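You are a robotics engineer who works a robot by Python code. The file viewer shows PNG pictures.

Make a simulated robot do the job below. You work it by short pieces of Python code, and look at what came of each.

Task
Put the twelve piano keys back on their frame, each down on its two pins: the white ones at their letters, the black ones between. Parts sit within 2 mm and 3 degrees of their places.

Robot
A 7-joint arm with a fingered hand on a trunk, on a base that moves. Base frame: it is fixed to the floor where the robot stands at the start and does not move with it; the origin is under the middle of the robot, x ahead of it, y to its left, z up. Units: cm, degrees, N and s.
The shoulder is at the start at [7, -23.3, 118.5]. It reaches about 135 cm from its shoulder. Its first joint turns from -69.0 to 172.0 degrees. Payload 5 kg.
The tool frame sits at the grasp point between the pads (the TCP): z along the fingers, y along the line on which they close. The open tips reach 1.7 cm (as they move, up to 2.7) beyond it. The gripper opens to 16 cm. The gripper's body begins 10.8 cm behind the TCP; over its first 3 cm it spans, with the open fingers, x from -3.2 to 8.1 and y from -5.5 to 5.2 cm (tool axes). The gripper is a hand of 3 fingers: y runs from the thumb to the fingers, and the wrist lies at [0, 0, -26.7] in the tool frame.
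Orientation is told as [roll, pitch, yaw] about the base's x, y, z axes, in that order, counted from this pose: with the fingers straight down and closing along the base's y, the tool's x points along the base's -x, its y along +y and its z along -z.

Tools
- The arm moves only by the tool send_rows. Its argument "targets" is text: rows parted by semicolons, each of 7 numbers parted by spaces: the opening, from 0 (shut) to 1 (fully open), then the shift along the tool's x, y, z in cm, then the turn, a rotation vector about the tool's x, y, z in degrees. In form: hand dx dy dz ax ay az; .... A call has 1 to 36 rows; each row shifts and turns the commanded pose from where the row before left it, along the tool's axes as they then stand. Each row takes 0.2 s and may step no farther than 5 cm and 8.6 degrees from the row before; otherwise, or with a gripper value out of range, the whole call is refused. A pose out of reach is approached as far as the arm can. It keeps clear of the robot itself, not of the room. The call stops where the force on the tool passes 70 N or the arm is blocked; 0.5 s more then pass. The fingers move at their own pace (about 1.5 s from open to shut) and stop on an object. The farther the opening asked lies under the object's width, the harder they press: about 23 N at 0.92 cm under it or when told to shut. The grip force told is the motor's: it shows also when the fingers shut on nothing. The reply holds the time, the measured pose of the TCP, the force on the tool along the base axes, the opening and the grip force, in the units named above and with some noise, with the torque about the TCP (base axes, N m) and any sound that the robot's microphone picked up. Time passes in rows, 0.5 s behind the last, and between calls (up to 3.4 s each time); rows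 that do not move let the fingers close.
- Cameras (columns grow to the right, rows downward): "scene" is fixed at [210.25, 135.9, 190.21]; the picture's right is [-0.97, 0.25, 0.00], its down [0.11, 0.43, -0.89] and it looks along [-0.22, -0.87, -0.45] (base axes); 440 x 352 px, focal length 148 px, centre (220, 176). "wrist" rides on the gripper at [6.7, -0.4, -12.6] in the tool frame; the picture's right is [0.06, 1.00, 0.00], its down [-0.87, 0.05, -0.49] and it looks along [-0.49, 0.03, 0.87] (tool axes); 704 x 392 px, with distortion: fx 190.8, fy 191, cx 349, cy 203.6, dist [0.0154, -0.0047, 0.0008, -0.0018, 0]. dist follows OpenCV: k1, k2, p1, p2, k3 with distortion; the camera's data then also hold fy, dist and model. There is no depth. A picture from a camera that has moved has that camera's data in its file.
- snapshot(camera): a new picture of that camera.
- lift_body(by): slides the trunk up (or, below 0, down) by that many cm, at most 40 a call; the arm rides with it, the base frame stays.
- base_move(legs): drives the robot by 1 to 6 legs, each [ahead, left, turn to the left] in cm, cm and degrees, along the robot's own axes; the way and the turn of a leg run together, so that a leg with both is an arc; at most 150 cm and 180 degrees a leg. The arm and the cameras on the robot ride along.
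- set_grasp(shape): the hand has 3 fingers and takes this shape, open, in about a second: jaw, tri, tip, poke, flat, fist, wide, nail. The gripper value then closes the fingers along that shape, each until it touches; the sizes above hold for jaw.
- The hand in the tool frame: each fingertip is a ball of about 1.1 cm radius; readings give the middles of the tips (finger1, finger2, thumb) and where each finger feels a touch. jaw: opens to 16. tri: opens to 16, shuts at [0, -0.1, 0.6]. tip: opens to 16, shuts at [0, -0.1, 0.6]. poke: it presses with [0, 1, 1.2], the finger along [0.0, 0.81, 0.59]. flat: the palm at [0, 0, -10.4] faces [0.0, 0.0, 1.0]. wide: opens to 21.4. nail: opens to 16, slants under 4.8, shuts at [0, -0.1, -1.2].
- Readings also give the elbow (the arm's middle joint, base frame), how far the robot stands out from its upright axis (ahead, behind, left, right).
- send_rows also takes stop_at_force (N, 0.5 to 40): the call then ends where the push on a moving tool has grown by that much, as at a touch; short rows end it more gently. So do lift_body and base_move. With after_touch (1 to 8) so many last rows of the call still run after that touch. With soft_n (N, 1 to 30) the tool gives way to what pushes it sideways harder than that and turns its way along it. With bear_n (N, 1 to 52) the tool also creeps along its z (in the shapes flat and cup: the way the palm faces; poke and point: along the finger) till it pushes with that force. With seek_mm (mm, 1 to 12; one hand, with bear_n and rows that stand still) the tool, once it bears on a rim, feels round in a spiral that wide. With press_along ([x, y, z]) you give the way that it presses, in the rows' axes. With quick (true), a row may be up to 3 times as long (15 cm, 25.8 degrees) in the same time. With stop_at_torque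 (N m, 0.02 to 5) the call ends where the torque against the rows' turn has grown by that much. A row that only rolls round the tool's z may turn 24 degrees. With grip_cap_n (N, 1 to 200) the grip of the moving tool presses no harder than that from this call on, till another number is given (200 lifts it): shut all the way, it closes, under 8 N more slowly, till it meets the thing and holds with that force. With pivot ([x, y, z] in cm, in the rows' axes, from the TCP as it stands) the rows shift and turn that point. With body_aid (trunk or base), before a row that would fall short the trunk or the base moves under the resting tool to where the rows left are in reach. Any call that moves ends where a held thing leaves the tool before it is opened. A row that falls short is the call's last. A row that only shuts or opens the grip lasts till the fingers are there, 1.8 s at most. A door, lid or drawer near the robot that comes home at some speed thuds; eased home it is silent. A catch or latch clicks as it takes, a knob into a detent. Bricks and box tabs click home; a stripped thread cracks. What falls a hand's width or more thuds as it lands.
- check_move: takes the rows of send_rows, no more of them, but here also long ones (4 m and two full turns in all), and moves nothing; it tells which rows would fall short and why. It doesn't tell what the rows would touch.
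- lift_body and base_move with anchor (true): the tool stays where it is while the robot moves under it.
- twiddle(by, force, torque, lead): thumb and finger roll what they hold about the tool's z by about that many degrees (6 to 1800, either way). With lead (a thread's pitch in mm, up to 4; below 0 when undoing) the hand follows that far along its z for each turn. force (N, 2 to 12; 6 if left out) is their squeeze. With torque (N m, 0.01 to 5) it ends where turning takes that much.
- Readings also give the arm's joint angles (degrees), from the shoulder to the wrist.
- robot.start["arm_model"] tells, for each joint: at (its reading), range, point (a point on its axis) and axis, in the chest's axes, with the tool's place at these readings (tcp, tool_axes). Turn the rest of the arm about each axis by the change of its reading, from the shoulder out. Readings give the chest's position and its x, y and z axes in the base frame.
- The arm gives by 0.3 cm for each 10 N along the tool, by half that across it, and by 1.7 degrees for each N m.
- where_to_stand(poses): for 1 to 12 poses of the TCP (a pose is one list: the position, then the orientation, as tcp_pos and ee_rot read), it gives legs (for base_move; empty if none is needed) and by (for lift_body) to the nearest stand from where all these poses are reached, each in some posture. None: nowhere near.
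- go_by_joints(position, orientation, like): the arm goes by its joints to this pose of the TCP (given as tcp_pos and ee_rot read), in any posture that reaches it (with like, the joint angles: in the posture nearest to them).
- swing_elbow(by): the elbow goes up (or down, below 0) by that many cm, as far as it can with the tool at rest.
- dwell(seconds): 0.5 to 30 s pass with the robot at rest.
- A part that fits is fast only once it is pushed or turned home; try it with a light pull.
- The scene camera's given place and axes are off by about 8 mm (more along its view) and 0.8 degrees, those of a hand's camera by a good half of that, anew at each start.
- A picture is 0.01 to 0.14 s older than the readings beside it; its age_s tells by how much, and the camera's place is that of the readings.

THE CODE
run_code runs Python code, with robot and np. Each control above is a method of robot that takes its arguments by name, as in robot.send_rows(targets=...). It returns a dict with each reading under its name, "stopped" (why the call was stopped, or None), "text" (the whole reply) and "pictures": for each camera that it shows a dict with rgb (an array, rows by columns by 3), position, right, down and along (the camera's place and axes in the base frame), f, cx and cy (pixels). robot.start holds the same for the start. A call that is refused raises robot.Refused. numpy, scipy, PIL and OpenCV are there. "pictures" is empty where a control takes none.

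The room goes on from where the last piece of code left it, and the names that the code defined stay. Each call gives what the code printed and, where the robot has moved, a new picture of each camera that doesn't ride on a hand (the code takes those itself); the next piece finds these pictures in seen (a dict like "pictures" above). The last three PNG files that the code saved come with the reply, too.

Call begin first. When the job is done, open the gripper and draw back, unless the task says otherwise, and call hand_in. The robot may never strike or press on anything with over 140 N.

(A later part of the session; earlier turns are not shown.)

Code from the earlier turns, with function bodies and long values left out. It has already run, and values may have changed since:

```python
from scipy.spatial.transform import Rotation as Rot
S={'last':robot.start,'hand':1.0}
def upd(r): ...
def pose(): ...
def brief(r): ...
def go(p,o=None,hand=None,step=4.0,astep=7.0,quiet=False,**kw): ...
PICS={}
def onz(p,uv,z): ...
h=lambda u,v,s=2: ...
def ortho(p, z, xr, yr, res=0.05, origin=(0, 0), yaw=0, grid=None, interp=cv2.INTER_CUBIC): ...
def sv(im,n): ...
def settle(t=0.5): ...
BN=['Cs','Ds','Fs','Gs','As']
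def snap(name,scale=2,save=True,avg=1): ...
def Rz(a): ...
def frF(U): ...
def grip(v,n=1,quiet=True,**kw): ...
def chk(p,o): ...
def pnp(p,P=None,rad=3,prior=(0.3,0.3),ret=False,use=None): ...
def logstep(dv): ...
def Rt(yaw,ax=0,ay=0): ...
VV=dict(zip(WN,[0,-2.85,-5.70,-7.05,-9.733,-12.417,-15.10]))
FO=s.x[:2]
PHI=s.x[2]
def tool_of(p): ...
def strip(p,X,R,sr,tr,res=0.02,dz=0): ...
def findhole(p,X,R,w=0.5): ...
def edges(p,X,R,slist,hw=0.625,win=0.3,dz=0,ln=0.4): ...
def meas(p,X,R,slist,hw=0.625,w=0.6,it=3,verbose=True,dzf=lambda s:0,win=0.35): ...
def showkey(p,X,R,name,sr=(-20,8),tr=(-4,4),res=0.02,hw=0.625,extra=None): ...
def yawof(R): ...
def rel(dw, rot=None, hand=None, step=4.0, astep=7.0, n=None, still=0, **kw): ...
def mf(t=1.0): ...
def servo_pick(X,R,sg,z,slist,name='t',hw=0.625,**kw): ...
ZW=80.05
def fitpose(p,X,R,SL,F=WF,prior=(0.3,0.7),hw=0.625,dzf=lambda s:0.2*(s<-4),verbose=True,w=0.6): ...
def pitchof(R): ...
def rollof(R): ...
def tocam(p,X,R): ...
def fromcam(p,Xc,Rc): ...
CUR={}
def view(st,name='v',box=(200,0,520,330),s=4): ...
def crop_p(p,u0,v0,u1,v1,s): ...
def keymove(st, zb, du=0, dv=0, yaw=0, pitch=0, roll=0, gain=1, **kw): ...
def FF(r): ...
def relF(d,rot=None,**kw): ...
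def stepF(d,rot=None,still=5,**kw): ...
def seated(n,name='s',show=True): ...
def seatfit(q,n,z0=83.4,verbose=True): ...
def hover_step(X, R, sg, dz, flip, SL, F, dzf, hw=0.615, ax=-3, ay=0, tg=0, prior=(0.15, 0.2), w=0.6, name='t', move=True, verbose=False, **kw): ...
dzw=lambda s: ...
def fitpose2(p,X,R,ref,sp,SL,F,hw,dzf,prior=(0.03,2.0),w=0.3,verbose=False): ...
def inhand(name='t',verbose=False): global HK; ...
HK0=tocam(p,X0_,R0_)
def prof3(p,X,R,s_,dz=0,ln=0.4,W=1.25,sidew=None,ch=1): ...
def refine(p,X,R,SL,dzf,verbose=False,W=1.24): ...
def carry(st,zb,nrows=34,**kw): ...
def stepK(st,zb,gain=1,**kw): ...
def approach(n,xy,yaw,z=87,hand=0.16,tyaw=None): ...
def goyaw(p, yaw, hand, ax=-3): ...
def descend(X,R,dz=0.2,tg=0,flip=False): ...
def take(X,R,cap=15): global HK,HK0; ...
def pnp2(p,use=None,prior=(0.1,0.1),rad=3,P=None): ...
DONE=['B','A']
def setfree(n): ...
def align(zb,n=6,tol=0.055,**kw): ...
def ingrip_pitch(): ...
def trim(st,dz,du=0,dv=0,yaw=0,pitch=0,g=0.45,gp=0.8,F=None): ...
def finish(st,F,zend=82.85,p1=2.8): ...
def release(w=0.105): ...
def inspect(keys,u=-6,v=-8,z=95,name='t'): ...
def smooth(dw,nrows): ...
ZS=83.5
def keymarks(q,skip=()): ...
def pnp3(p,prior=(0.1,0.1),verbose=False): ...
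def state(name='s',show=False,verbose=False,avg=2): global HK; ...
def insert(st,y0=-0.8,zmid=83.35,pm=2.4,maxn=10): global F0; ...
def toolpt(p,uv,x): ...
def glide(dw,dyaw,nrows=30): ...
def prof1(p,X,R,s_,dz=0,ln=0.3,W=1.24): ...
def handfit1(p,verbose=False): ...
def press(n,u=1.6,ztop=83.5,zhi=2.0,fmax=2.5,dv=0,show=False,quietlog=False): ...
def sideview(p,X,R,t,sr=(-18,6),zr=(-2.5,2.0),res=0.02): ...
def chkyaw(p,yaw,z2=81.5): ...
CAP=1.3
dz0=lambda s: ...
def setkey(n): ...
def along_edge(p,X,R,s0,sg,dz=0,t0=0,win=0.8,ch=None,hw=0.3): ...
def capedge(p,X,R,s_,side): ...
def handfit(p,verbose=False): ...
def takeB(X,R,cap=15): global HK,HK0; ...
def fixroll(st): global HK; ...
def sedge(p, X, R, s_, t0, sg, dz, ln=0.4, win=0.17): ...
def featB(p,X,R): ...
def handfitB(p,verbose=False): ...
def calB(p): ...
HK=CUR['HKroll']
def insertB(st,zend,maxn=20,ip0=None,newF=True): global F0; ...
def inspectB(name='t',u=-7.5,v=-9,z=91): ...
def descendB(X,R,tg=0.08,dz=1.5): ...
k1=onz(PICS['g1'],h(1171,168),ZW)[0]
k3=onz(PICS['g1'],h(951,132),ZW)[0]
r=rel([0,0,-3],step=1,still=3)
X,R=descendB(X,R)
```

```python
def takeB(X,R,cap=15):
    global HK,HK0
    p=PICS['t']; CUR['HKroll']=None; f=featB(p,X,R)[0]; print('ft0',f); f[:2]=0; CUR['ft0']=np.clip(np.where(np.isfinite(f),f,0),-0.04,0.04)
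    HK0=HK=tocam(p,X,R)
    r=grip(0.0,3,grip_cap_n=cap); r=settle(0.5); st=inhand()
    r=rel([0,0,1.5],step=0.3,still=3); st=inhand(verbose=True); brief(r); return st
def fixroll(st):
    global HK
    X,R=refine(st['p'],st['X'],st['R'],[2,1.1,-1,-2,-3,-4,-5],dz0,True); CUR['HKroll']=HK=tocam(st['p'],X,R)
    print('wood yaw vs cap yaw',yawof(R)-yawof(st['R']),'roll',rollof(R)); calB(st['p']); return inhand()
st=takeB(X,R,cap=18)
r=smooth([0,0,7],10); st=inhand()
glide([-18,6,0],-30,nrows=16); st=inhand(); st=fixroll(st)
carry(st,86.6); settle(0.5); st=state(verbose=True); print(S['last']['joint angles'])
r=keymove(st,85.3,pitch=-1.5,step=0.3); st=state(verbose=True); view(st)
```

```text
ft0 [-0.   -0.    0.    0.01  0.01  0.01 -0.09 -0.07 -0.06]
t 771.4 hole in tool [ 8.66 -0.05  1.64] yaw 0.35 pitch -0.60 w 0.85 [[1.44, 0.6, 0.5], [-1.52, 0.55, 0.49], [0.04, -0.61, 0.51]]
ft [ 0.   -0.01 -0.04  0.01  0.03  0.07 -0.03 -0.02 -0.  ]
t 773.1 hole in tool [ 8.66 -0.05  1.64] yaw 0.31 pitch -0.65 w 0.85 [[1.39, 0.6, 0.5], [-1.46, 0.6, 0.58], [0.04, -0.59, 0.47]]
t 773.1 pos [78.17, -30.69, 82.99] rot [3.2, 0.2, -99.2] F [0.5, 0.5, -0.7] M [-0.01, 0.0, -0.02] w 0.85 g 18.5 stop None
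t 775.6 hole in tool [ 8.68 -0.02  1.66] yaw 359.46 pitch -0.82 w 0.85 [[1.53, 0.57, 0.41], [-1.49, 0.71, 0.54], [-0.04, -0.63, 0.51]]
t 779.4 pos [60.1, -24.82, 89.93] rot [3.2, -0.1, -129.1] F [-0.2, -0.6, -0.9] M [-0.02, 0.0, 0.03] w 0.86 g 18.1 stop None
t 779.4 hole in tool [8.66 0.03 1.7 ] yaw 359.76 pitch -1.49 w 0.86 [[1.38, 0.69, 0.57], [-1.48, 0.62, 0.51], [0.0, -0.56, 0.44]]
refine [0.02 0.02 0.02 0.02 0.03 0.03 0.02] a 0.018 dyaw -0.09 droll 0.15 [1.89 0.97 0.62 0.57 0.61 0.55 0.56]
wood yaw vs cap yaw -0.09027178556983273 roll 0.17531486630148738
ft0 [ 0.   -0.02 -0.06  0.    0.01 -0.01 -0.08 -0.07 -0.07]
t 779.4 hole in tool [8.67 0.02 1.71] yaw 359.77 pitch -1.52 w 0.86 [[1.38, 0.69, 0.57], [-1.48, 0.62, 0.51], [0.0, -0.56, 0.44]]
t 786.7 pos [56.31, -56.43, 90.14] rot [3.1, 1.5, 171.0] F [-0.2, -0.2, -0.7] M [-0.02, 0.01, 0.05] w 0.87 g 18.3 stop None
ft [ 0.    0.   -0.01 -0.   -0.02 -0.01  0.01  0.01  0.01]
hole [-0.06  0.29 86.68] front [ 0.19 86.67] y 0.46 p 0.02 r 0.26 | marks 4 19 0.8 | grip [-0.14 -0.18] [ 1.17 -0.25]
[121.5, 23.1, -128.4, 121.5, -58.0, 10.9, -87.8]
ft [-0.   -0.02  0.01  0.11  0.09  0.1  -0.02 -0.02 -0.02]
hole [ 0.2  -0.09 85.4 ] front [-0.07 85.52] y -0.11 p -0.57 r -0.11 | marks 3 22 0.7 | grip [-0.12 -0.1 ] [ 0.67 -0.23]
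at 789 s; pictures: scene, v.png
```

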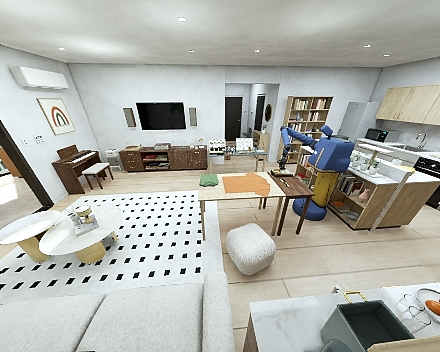

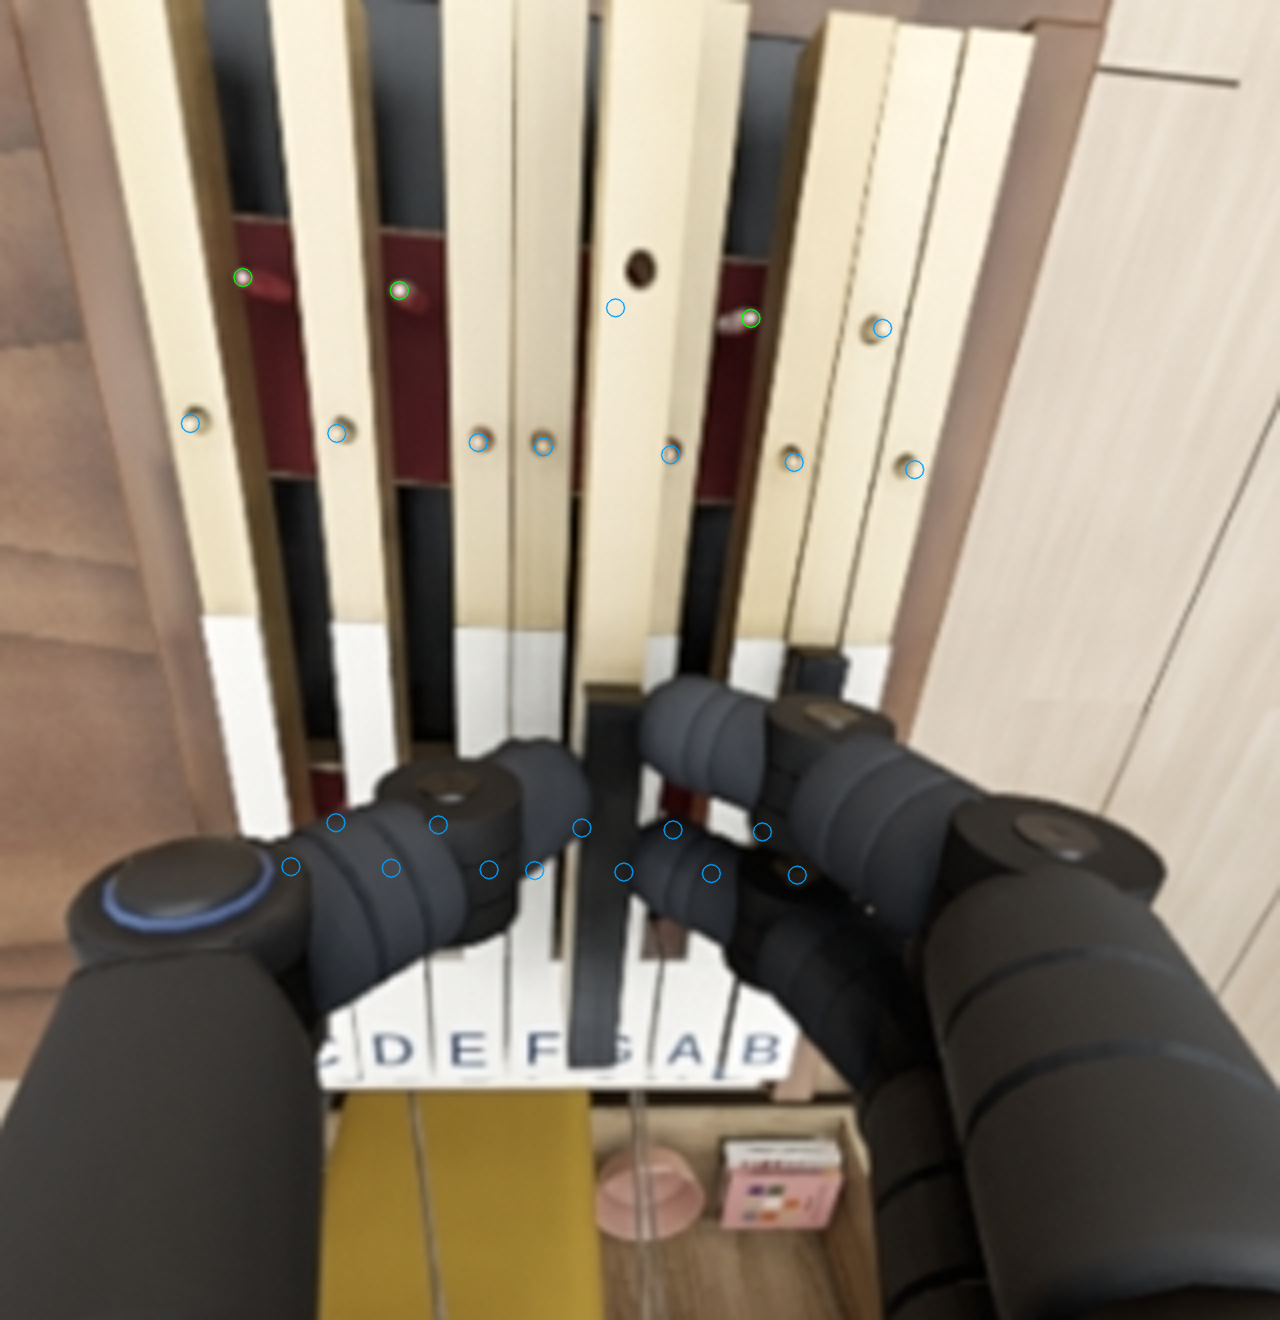

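```python
_featB=featB
def featB(p,X,R):
    f,side=_featB(p,X,R); w=f[3:6]-f[1]; f[3:6]=np.where(np.abs(w)>0.075,np.nan,f[3:6]); return f,side
st=align(84.5,pitch=-1.5)
st,F,ok=insertB(st,82.3); view(st); print(ok,S['last'].get('touch'))
```

```text
hole [ 0.2  -0.11 85.38] front [-0.08 85.52] y -0.10 p -0.65 r -0.11 | marks 3 22 0.7 | grip [-0.13 -0.12] [ 0.76 -0.23]
hole [-0.08  0.04 84.5 ] front [ 0.07 84.86] y -0.14 p -1.65 r 0.11 | marks 3 21 0.6 | grip [-0.12 -0.1 ] [ 0.7  -0.27]
hole [-0.08  0.04 84.5 ] front [ 0.07 84.87] y -0.14 p -1.67 r 0.12 | marks 3 21 0.7 | grip [-0.12 -0.11] [ 0.73 -0.26]
hole [ 0.02  0.03 84.46] front [ 0.06 84.83] y -0.14 p -1.68 r 0.17 | marks 3 19 0.7 | grip [-0.13 -0.1 ] [ 0.68 -0.31]
F [-0.09 -0.32  0.13]   hole [ 0.03 -0.   84.29] front [ 0.05 84.64] y -0.22 p -1.61 r 0.05 | marks 3 19 0.6 | grip [-0.14 -0.11] [ 0.74 -0.34]
F [ 0.17 -0.24  0.3 ]   hole [-0.06 -0.08 84.04] front [-0.05 84.42] y -0.14 p -1.77 r 0.16 | marks 3 20 0.6 | grip [-0.15 -0.13] [ 0.83 -0.32]
F [-0.08 -0.21  0.03]   hole [ 0.    0.   83.81] front [-0.04 84.13] y 0.19 p -1.48 r -0.19 | marks 3 20 0.6 | grip [-0.14 -0.11] [ 0.74 -0.32]
F [-0.29 -0.1   0.39]   hole [ 0.02  0.04 83.58] front [ 0.01 83.91] y 0.16 p -1.49 r -0.20 | marks 3 20 0.7 | grip [-0.14 -0.11] [ 0.74 -0.34]
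F [-0.24 -0.31  0.13]   hole [ 0.02 -0.05 83.49] front [-0.09 83.81] y 0.18 p -1.45 r -0.11 | marks 3 20 0.6 | grip [-0.15 -0.12] [ 0.77 -0.32]
F [0.34 0.28 0.43]   hole [-0.05 -0.1  83.26] front [-0.1  83.58] y 0.03 p -1.46 r -0.19 | marks 3 21 0.6 | grip [-0.17 -0.11] [ 0.7  -0.47]
F [-0.08 -0.06  0.16]   hole [-0.05 -0.06 83.03] front [-0.06 83.36] y 0.04 p -1.53 r -0.20 | marks 3 20 0.6 | grip [-0.16 -0.1 ] [ 0.7  -0.48]
F [-0.29 -0.37 -0.01]   hole [-0.03 -0.07 82.91] front [ 0.03 83.04] y -0.44 p -0.59 r -0.12 | marks 3 18 0.7 | grip [-0.16 -0.11] [ 0.74 -0.46]
F [ 0.01 -0.19  0.12]   hole [-0.01 -0.02 82.6 ] front [ 0.07 82.74] y -0.43 p -0.68 r -0.18 | marks 3 19 0.6 | grip [-0.17 -0.12] [ 0.8  -0.48]
F [ 0.21 -0.06  0.02]   hole [-0.03 -0.03 82.45] front [-0.02 82.49] y -0.06 p -0.16 r -0.10 | marks 3 19 0.6 | grip [-0.19 -0.11] [ 0.74 -0.59]
F [1.14 0.39 0.39]   hole [-0.02 -0.07 82.37] front [-0.08 82.22] y 0.06 p 0.68 r 0.02 | marks 3 17 0.6 | grip [-0.18 -0.05] [ 0.34 -0.48]
True [[1.54, 0.64, 0.47], [-1.49, 0.54, 0.48], [0.06, -0.52, 0.54]]
at 811 s; pictures: scene, v.png
```

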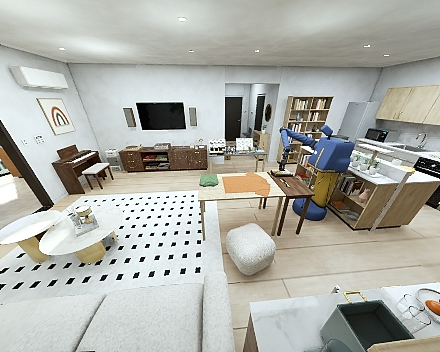

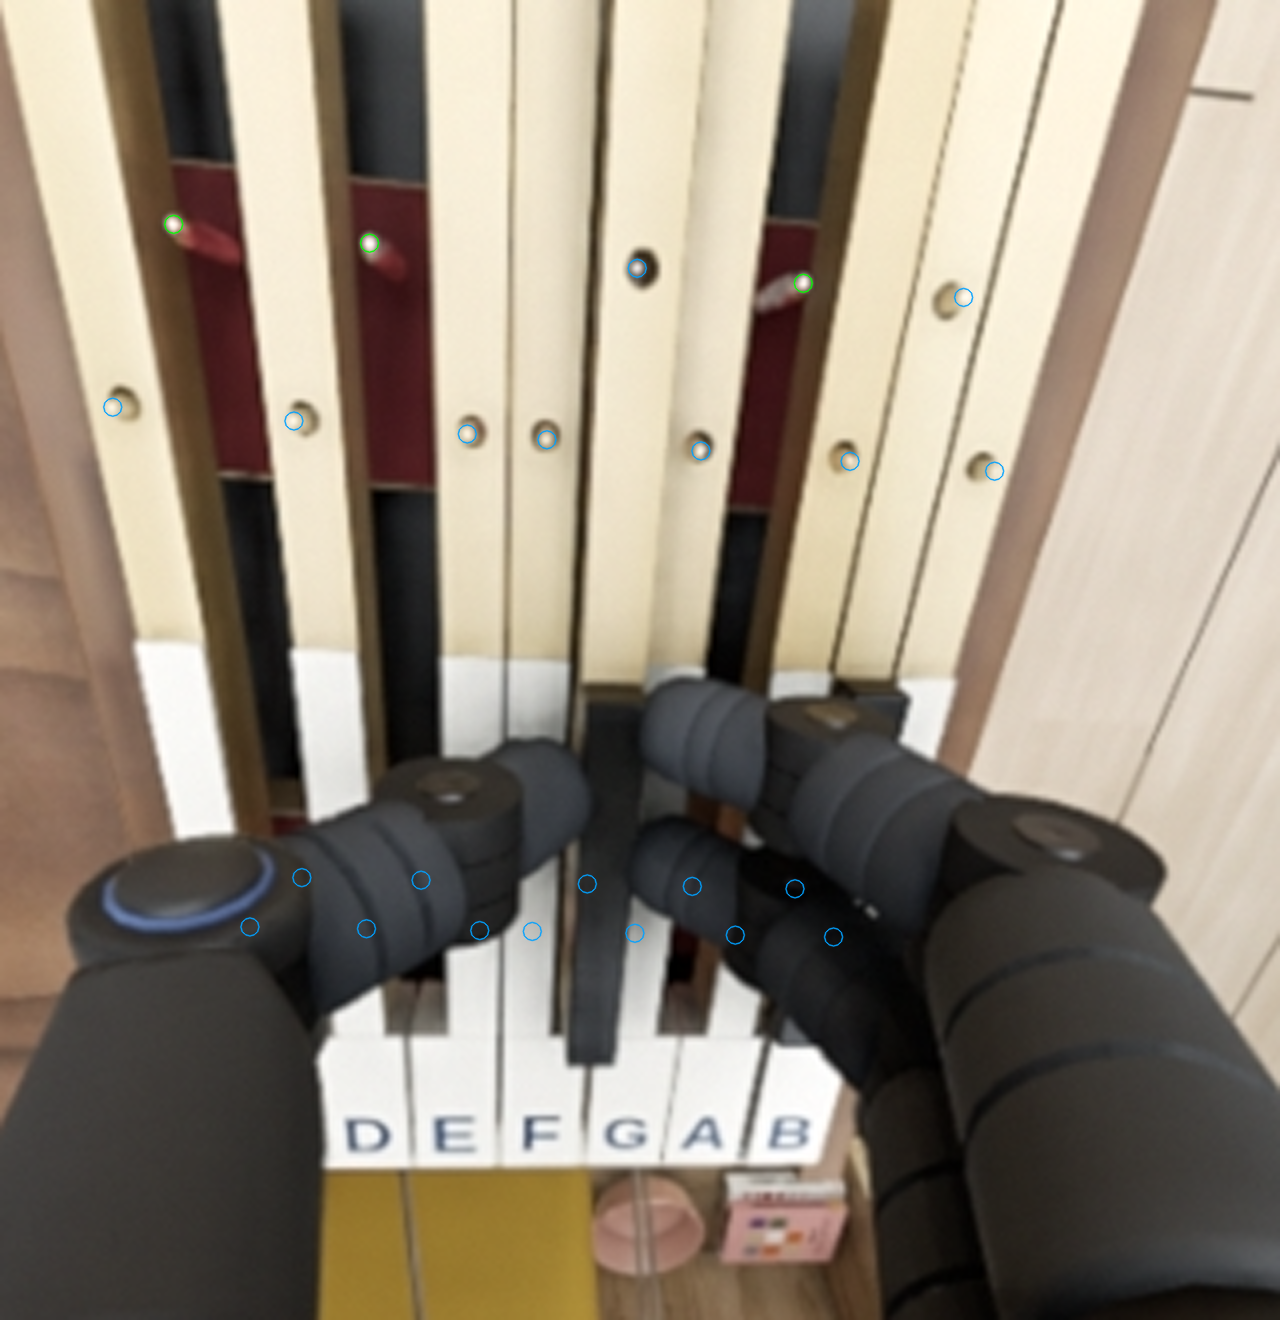

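```python
release(0.1); q=inspectB(u=-5,v=-9,z=91); CUR['HKroll']=None
S['R']=None; goyaw([70.3,-17.4,87],80.5,0.2); settle(0.5); p=snap('g0',avg=2)
X,R=meas(p,np.r_[k3[:2],ZW],Rz(80.5),[3,2,1,-1,-2,-3,-4],0.62,w=0.7); print(X,yawof(R)); showkey(p,X,R,'k',sr=(-10,8),tr=(-6,6)); XK,RK=X,R
```

```text
t 811.8 pos [56.35, -56.73, 85.9] rot [3.5, 1.2, 170.9] F [-0.2, 0.6, -0.5] M [-0.02, 0.01, -0.01] w 1.33 g 0.0 stop None
[]
As back end 4.500109489408324 cap front -15.688859152874599
Fs back end 4.529306126072433 cap front -15.6186136039528
hole dia 0.44 contrast 125, line off -0.001, widths [1.31 1.29 1.3  1.28 1.26 1.26 1.25] res [ 0.    0.01 -0.01 -0.   -0.   -0.    0.01]
[ 69.71 -20.08  80.05] 80.39584974818484
at 819 s; pictures: scene, o1.png, g0.png, k.png
```

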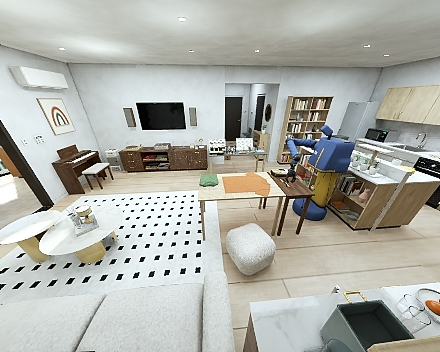

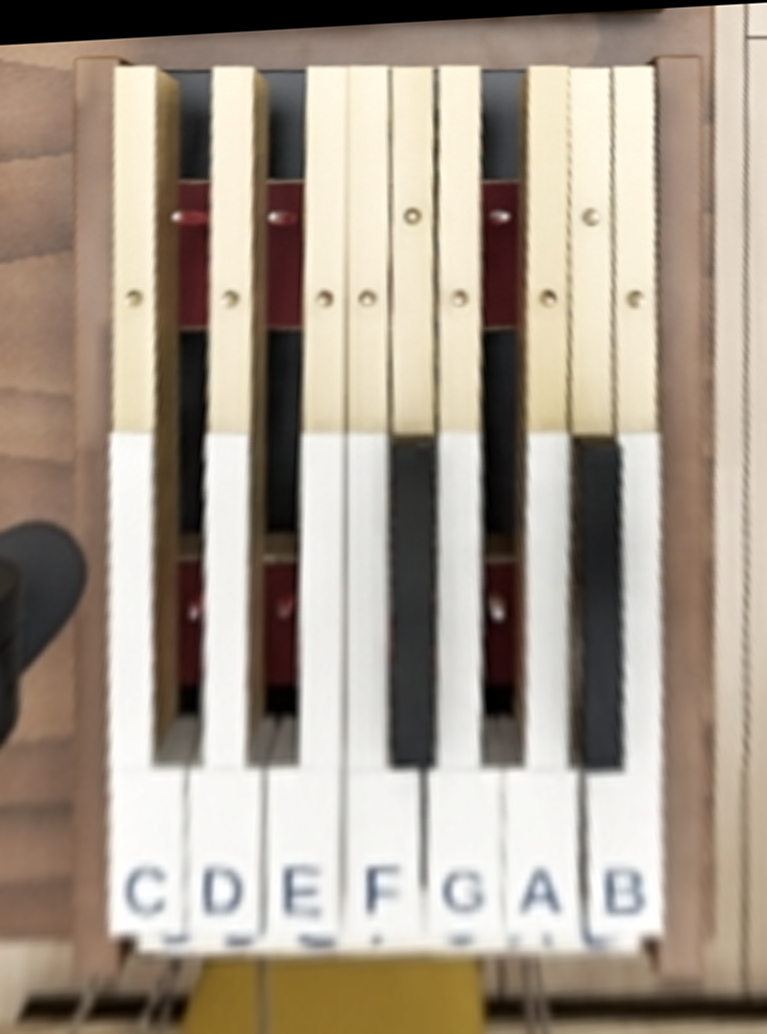

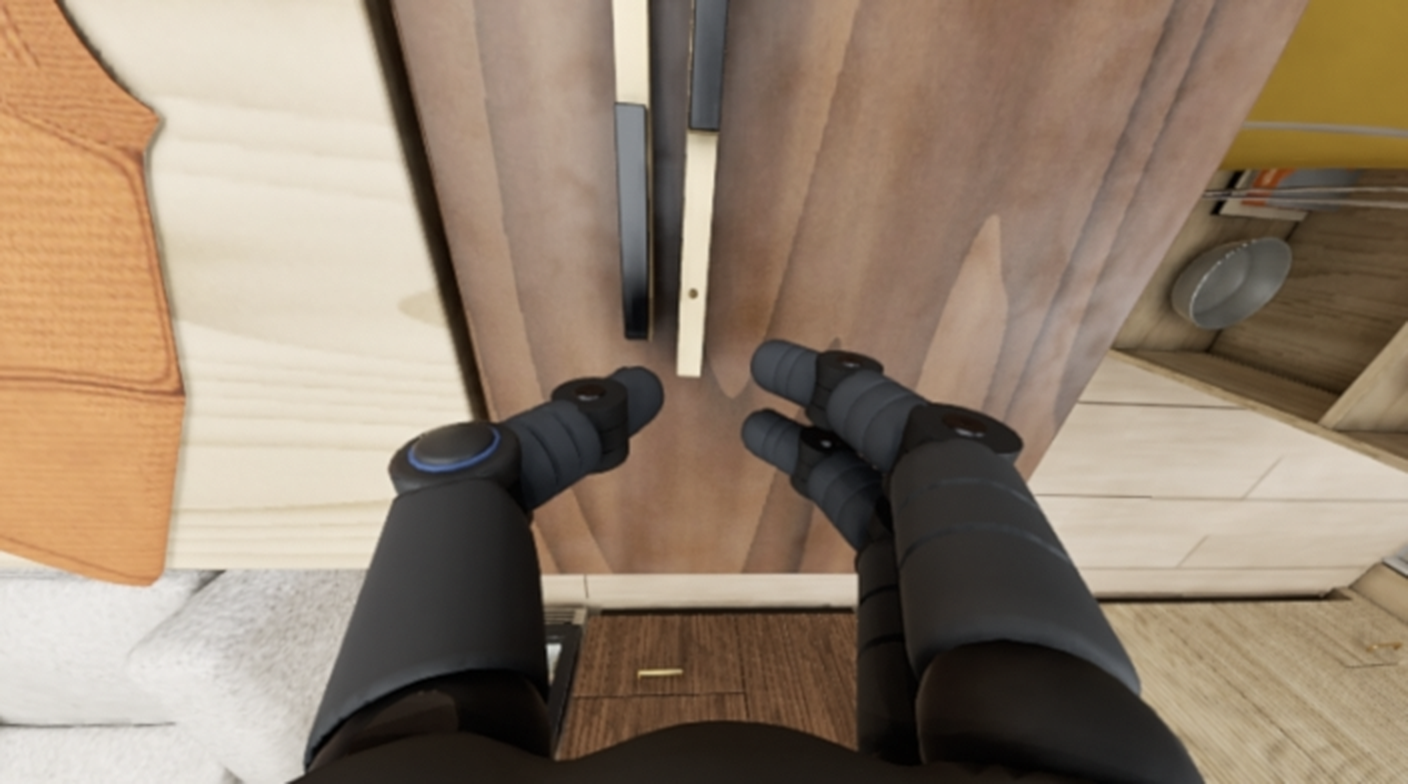

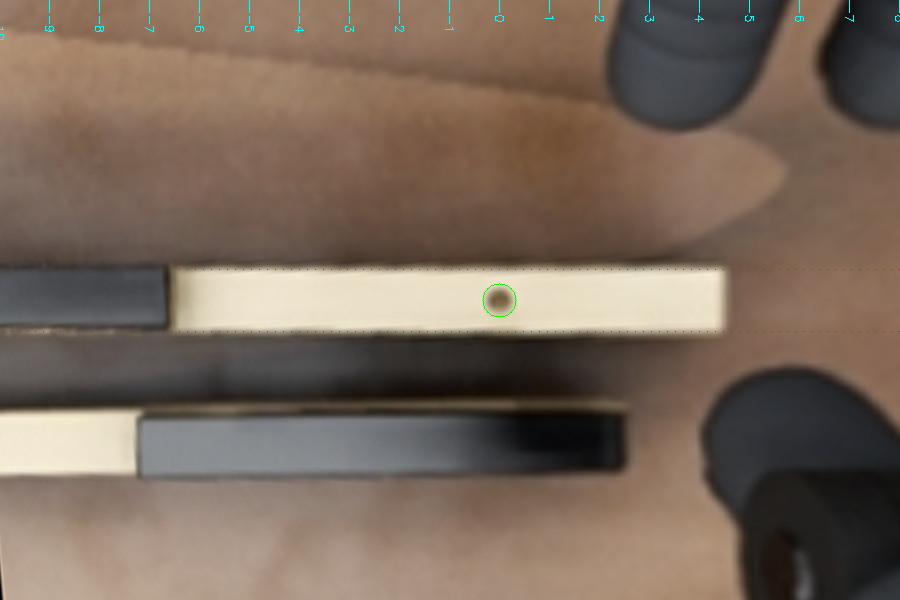

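```python
X,R=XK,RK; kA=(False,[2,1,-1,-2,-3],[(4.5,1,0,None)],dz0,0.62)
def simple_step(X,R,sg,dz,tg=0,SL=(1.2,-1,-2,-3,-4),**kw):
    p=snap('t',save=False); X,R=meas(p,np.r_[X[:2],ZW],Rz(yawof(R)),list(SL),0.62,w=0.4,verbose=False); t,Rc=tool_of(p); S['R']=Rc
    tgt=X+sg*R[:,0]+tg*R[:,1]+[0,0,dz]; rv=np.degrees(Rot.from_matrix(Rt(yawof(R),-3)@Rc.T).as_rotvec()); print(X,yawof(R),(tgt-t)@R)
    r=rel(tgt-t,rv,still=3,**kw); 
    if r['stopped']: print(r['stopped'])
    return X,R
X,R=simple_step(X,R,6.0,2.6,step=1)
X,R=simple_step(X,R,6.0,0.2,step=0.4,stop_at_force=4,SL=(3,2,1.2,-1,-2,-3))
X,R=simple_step(X,R,4.6,0.15,step=0.4,stop_at_force=4,SL=(2,1.2,-1,-2,-3))
r=rel(R@[-2.6,0,0],step=0.25,still=3,stop_at_force=5); brief(r)
X,R=simple_step(X,R,2.7,0.15,step=0.3,SL=(-1.5,-2,-3,-4,-5))
snap('g0');
```

```text
[ 69.71 -20.08  80.05] 80.2824428338255 [ 3.22 -0.31 -4.06]
[ 69.65 -19.98  80.05] 80.27688238662641 [-0.25  0.34 -2.78]
[ 69.64 -20.13  80.05] 80.3257361360189 [-1.36  0.22 -0.08]
t 827.8 pos [69.72, -17.96, 80.17] rot [2.8, 0.1, 80.2] F [0.3, -0.2, 0.2] M [-0.02, -0.02, -0.03] w 3.18 g 0.1 stop None
[ 69.59 -20.06  80.05] 80.28139257782104 [ 0.7  -0.15  0.06]
at 829 s; pictures: scene, g0.png
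```

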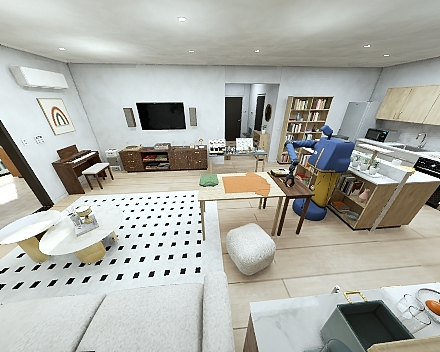

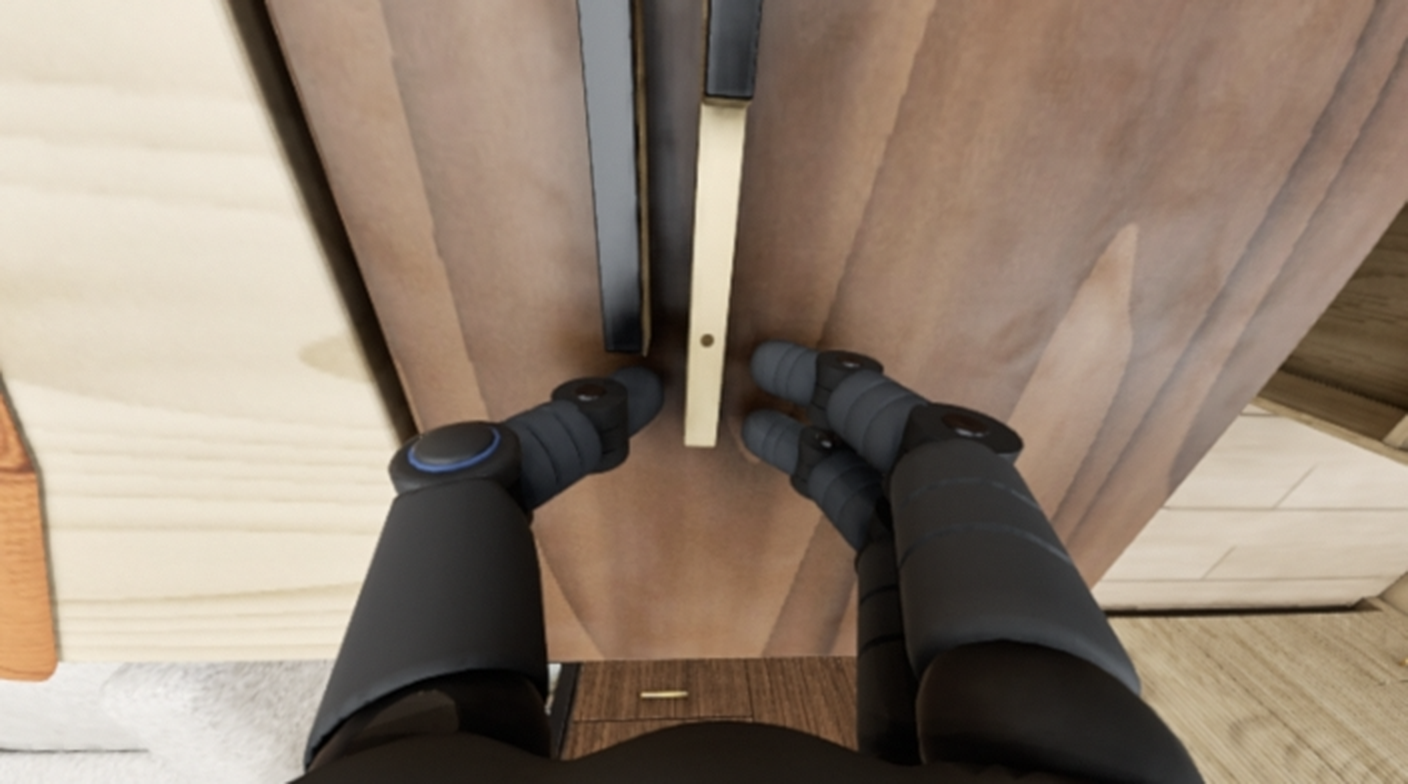

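```python
r=grip(0.0,3,grip_cap_n=20); r=settle(0.5); brief(r); print(r.get('touch')); z0=r['tcp_pos'][2]
r=rel([0,0,1.0],step=0.25,still=2); f0=mf(1)
r=smooth(R@[2,10,0],14); brief(r)
r=rel([0,0,-0.7],step=0.25,still=3)
for i in range(8):
    r=rel([0,0,-0.08],still=4); F=np.array(r['mean force'])-f0; print(r['tcp_pos'][2],F)
    if F[2]>1.0: break
r=grip(0.16,2); r=rel([0,0,4],step=1,still=2); snap('g0')
XK=X+R@[2,10,0]
```

```text
t 831.6 pos [70.01, -17.55, 80.12] rot [2.8, 0.1, 80.2] F [0.5, 0.5, -0.2] M [0.03, 0.03, 0.0] w 0.71 g 20.1 stop None
[[1.55, 0.39, 0.63], [-1.51, 0.41, 0.57], [0.0, -0.81, 0.51]]
t 837.2 pos [60.44, -13.8, 81.29] rot [3.4, 0.0, 80.3] F [0.8, -1.0, -0.7] M [0.06, -0.01, -0.01] w 0.71 g 20.1 stop None
80.38 [ 0.1  -0.2  -0.34]
80.41 [ 0.   -0.13  0.07]
80.18 [ 0.46 -0.51 -0.03]
80.18 [ 0.11 -0.16 -0.27]
80.13 [ 0.03 -0.35 -0.31]
80.03 [ 0.81 -0.4   2.14]
at 848 s; pictures: scene, g0.png
```

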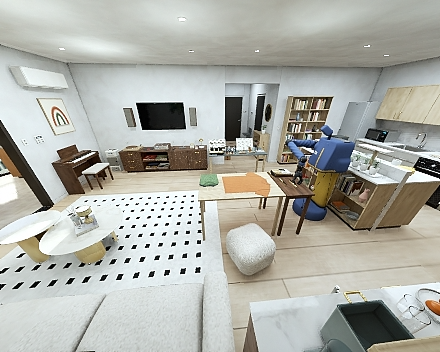

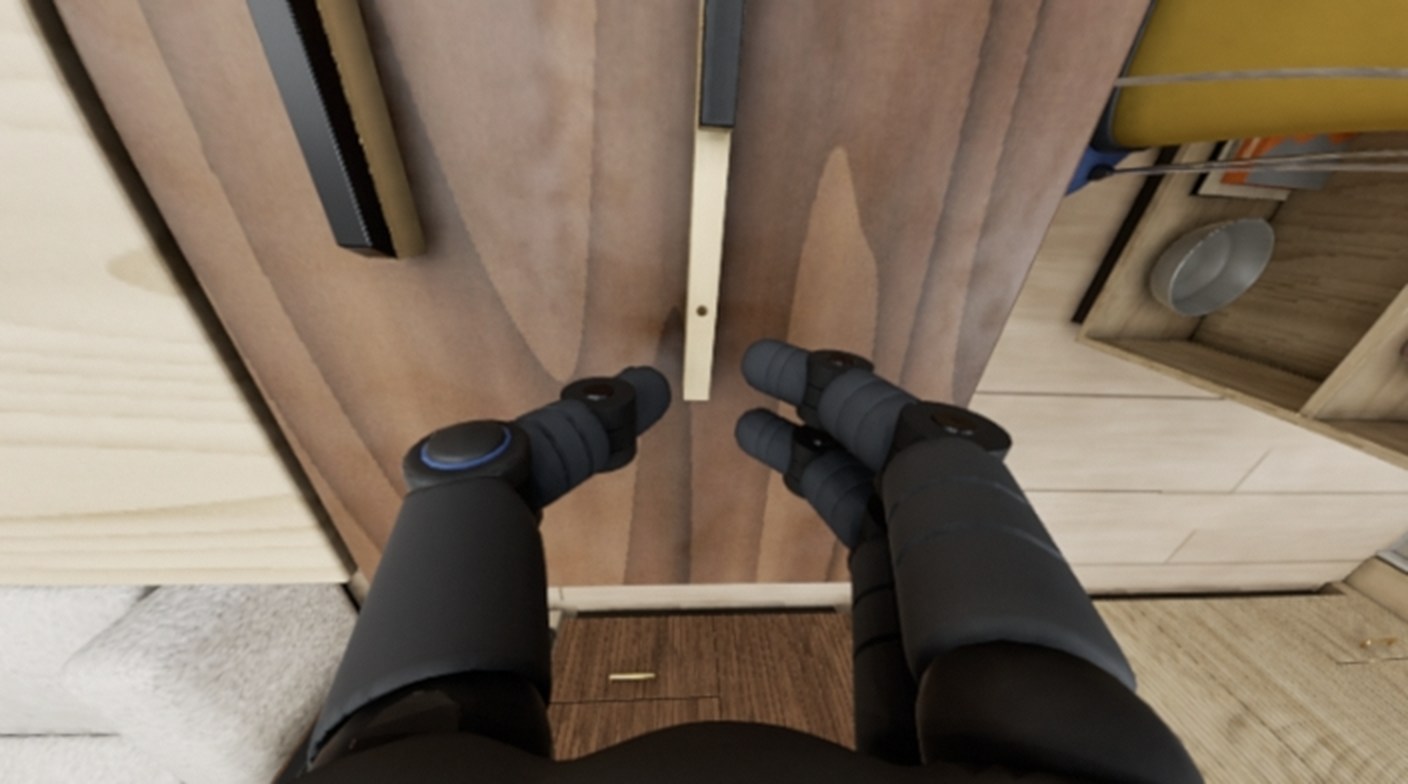

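```python
X,R=approach('Ds',(69.73,-35.7),-99.5,tyaw=80.5,z=86); setfree('Ds'); snap('g0');
```

```text
[ 69.94 -35.9   80.05] -98.97784574432777
at 852 s; pictures: scene, k.png, g0.png
```

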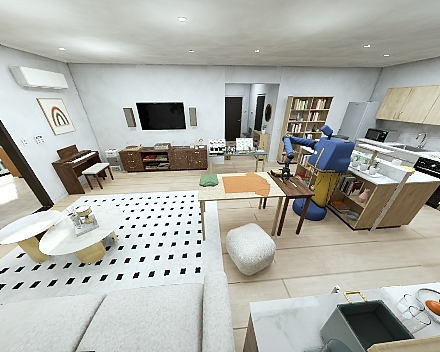

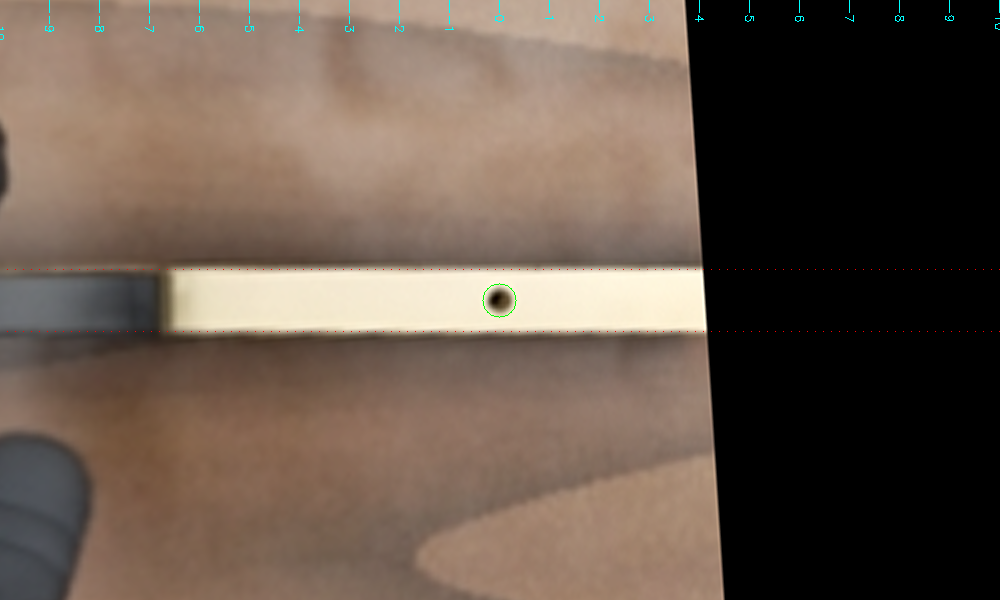

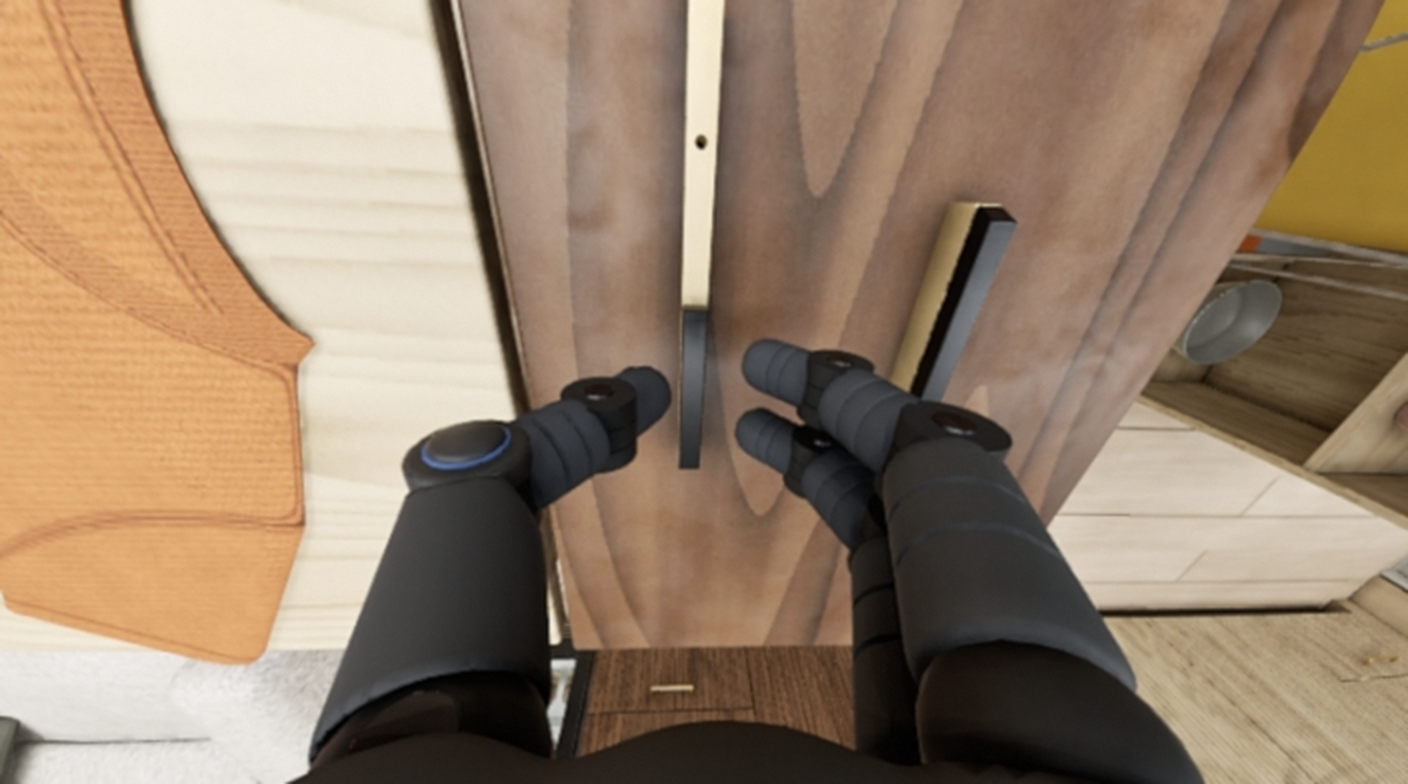

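```python
X,R=descendB(X,R)
st=takeB(X,R,cap=18)
r=smooth([0,0,7],10); st=inhand(); st=fixroll(st)
assert abs(pitchof(st['R']))<3
carry(st,86.6); settle(0.5); st=state(verbose=True); print(S['last']['joint angles'])
r=keymove(st,85.3,pitch=-1.5,step=0.3); st=state(verbose=True)
assert abs(st['pitch']+1.5)<2
st=align(84.5,pitch=-1.5); view(st)
```

```text
key [ 69.95 -35.89  80.13] yaw -98.98 pitch -0.03 move(key axes) [ 0.19  0.27 -1.9 ] turn [0.15 0.05 0.76]
key [ 69.92 -35.83  80.05] yaw -98.95 pitch 0.00 move(key axes) [ 0.02 -0.04 -0.97] turn [-0.09  0.11 -0.08]
key [ 69.94 -35.96  80.07] yaw -98.94 pitch -0.01 move(key axes) [ 0.07 -0.05 -1.86] turn [ 0.04  0.15 -0.11]
key [ 69.98 -35.88  80.07] yaw -99.04 pitch -0.01 move(key axes) [ 0.1   0.01 -0.03] turn [ 0.02  0.11 -0.14]
hole dia 0.43 contrast 227, line off 0.009, widths [1.27 1.27 1.27 1.27 1.28 1.28 1.29] res [ 0.    0.   -0.   -0.01 -0.   -0.    0.01]
along [0.0, np.float64(-15.55)] res [-0.    0.01  0.03 -0.01]
key [ 69.94 -36.02  80.06] yaw -99.05 pitch -0.00 move(key axes) [-0.05  0.03  0.08] turn [ 0.05  0.29 -0.13]
t 856.4 pos [71.3, -27.43, 81.43] rot [3.0, 0.0, 81.1] F [0.2, 0.1, 0.3] M [-0.01, -0.01, 0.01] w 2.41 g 0.1 stop None
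None
ft0 [ 0.   -0.    0.    0.01  0.02  0.04 -0.01 -0.02 -0.02]
t 858.5 hole in tool [8.66 0.24 1.54] yaw 358.55 pitch -0.75 w 0.62 [[1.54, 0.57, 0.56], [-1.6, 0.53, 0.59], [0.08, -0.57, 0.61]]
ft [ 0.    0.   -0.04   nan   nan   nan -0.   -0.    0.  ]
t 860.2 hole in tool [8.66 0.25 1.56] yaw 358.53 pitch -0.85 w 0.62 [[1.48, 0.64, 0.62], [-1.46, 0.58, 0.66], [0.04, -0.58, 0.46]]
t 860.2 pos [71.37, -27.42, 83.07] rot [3.0, 0.0, 81.1] F [0.5, -0.6, 0.2] M [0.01, 0.01, 0.01] w 0.62 g 18.3 stop None
t 862.7 hole in tool [8.67 0.26 1.58] yaw 358.47 pitch -1.16 w 0.62 [[1.45, 0.53, 0.55], [-1.47, 0.62, 0.58], [-0.07, -0.62, 0.53]]
refine [0.01 0.01 0.02 0.01 0.01 0.02 0.02] a 0.011 dyaw -0.07 droll 0.71 [0.9  0.55 0.22 0.32 0.37 0.32 0.26]
wood yaw vs cap yaw -0.06954440959967201 roll 0.010037255954349388
ft0 [ 0.   -0.01 -0.05   nan   nan   nan -0.02 -0.03 -0.03]
t 862.7 hole in tool [8.68 0.26 1.59] yaw 358.37 pitch -1.22 w 0.62 [[1.45, 0.53, 0.55], [-1.47, 0.62, 0.58], [-0.07, -0.62, 0.53]]
t 870.0 pos [56.89, -52.41, 90.03] rot [3.6, 1.2, 172.2] F [-0.4, -0.1, 0.0] M [-0.02, 0.04, 0.03] w 0.66 g 17.8 stop None
ft [ 0.   -0.   -0.01   nan   nan   nan  0.   -0.   -0.  ]
hole [-0.23  0.13 86.61] front [ 0.14 86.58] y -0.06 p 0.13 r 0.02 | marks 2 14 1.0 | grip [-0.25 -0.17] [ 1.13 -1.4 ]
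[120.2, 19.1, -126.3, 119.9, -58.4, 11.6, -85.8]
ft [ 0.   -0.   -0.02   nan   nan   nan  0.01  0.   -0.  ]
hole [ 0.04  0.03 85.28] front [ 0.05 85.6 ] y -0.12 p -1.46 r -0.19 | marks 2 14 0.9 | grip [-0.25 -0.19] [ 1.29 -1.42]
hole [ 0.04  0.03 85.28] front [ 0.05 85.6 ] y -0.12 p -1.47 r -0.19 | marks 2 14 1.0 | grip [-0.25 -0.19] [ 1.3  -1.43]
hole [-0.04 -0.08 84.73] front [-0.04 84.97] y -0.15 p -1.07 r -0.22 | marks 2 13 1.1 | grip [-0.25 -0.15] [ 1.  -1.4]
hole [ 0.03 -0.02 84.59] front [-0.05 84.97] y 0.15 p -1.72 r -0.07 | marks 2 12 1.0 | grip [-0.2  -0.15] [ 0.99 -1.12]
at 874 s; pictures: scene, v.png
```

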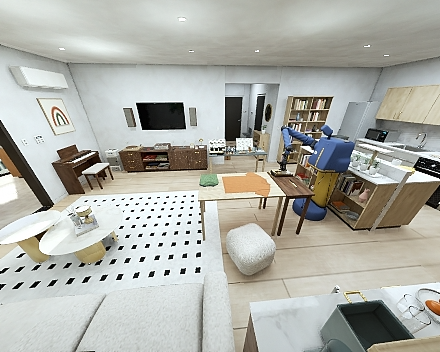

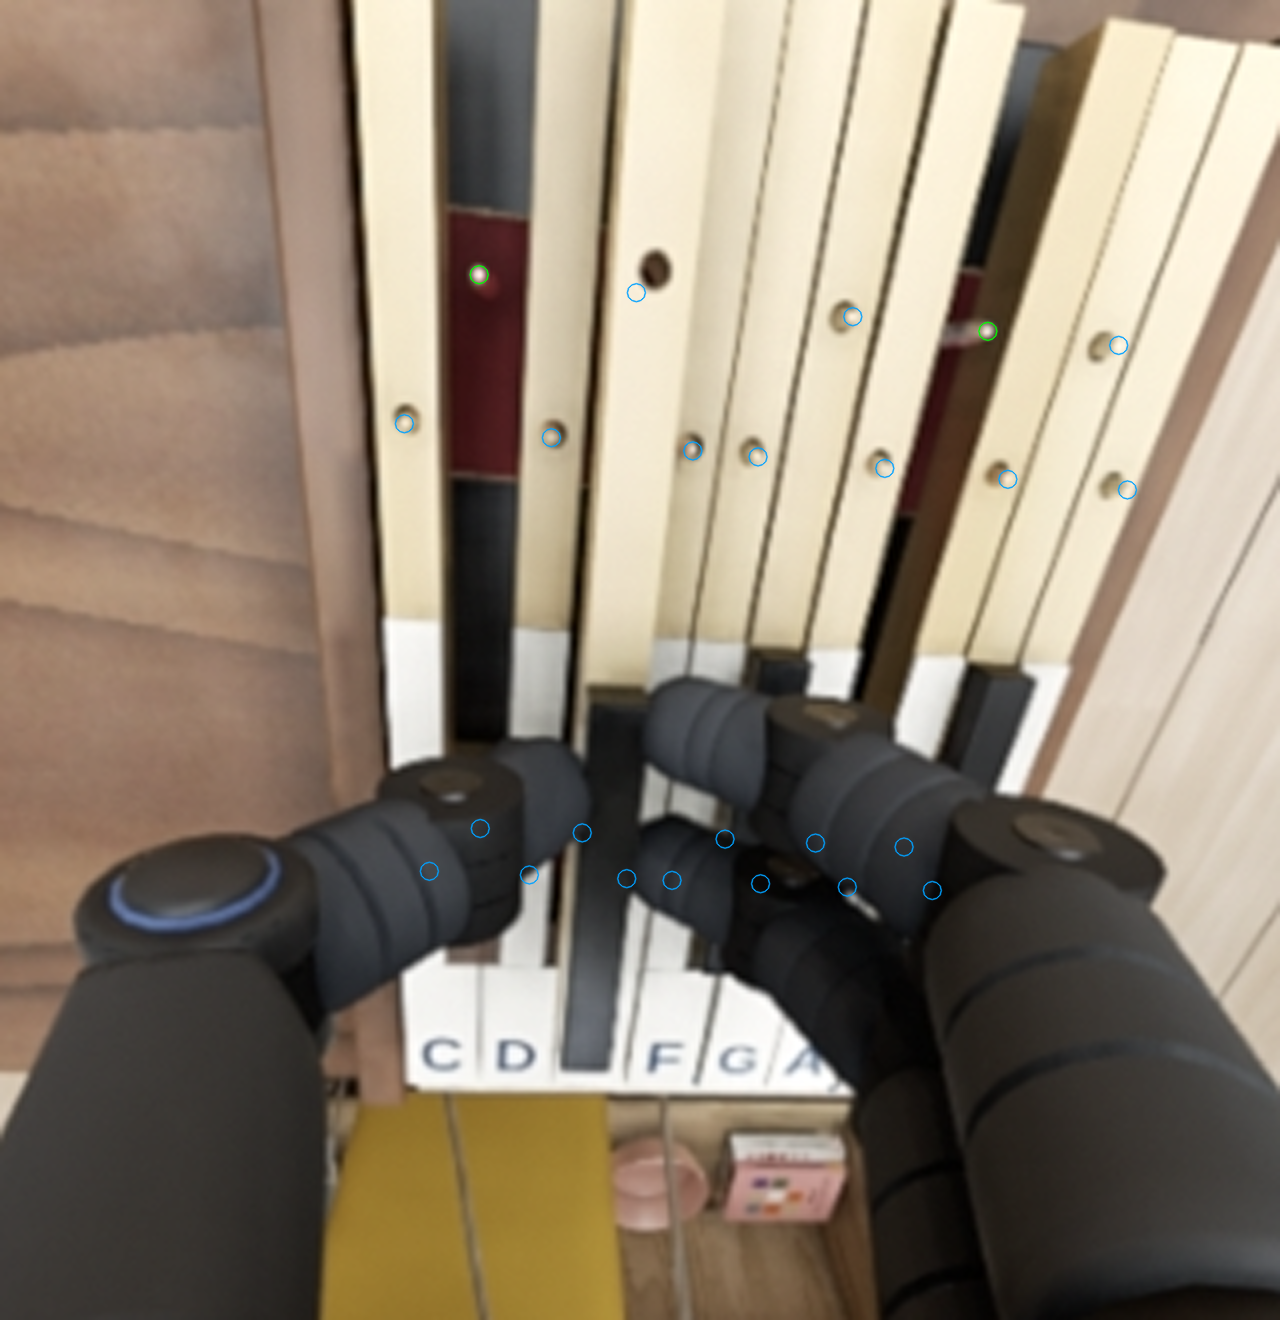

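```python
st,F,ok=insertB(st,82.3); print(ok,F); view(st)
```

```text
F [ 0.14  0.18 -0.06]   hole [-0.02  0.06 84.32] front [-0.01 84.68] y 0.30 p -1.63 r -0.08 | marks 2 12 1.1 | grip [-0.18 -0.15] [ 0.98 -0.99]
F [-0.04  0.46 -0.1 ]   hole [-0.01 -0.02 84.23] front [-0.11 84.52] y 0.39 p -1.34 r -0.01 | marks 2 12 1.1 | grip [-0.17 -0.11] [ 0.71 -0.95]
F [-0.16 -0.03  0.28]   hole [-0.    0.01 83.89] front [-0.06 84.29] y 0.31 p -1.85 r 0.02 | marks 1 12 0.7 | grip [-0.18 -0.17] [ 1.17 -1.01]
F [-0.21  0.36  0.08]   hole [-0.09  0.04 83.71] front [-0.02 84.15] y 0.28 p -2.04 r -0.00 | marks 2 11 0.8 | grip [-0.18 -0.19] [ 1.32 -1.04]
F [-0.08  0.06  0.04]   hole [ 0.05 -0.02 83.51] front [ 0.02 83.87] y -0.20 p -1.62 r -0.02 | marks 2 10 1.0 | grip [-0.18 -0.2 ] [ 1.4  -1.05]
F [0.13 0.27 0.45]   hole [ 0.01 -0.08 83.43] front [-0.12 83.57] y 0.19 p -0.61 r -0.01 | marks 2 10 1.0 | grip [-0.12 -0.06] [ 0.37 -0.66]
F [-0.08  0.11 -0.09]   hole [ 0.02 -0.07 83.22] front [-0.07 83.41] y 0.00 p -0.85 r -0.08 | marks 2 11 1.0 | grip [-0.14 -0.09] [ 0.62 -0.81]
F [-0.4   0.01  0.2 ]   hole [ 0.06  0.02 82.87] front [ 0.03 83.1 ] y -0.03 p -1.07 r -0.16 | marks 2 9 1.0 | grip [-0.15 -0.11] [ 0.76 -0.86]
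F [ 0.1  -0.09  0.16]   hole [-0.05  0.01 82.69] front [ 0.   82.88] y 0.02 p -0.89 r -0.05 | marks 2 10 0.9 | grip [-0.14 -0.1 ] [ 0.66 -0.82]
F [ 0.25 -0.04  0.05]   hole [ 0.04  0.03 82.56] front [ 0.05 82.57] y -0.10 p -0.03 r 0.40 | marks 2 10 0.9 | grip [-0.16 -0.1 ] [ 0.67 -0.94]
F [-0.41  0.58  2.27]   hole [ 0.07 -0.02 82.34] front [-0.02 82.3 ] y -0.02 p 0.18 r 0.02 | marks 2 10 1.0 | grip [-0.15 -0.12] [ 0.79 -0.87]
HALT
False [-0.41  0.58  2.27]
at 893 s; pictures: scene, v.png
```

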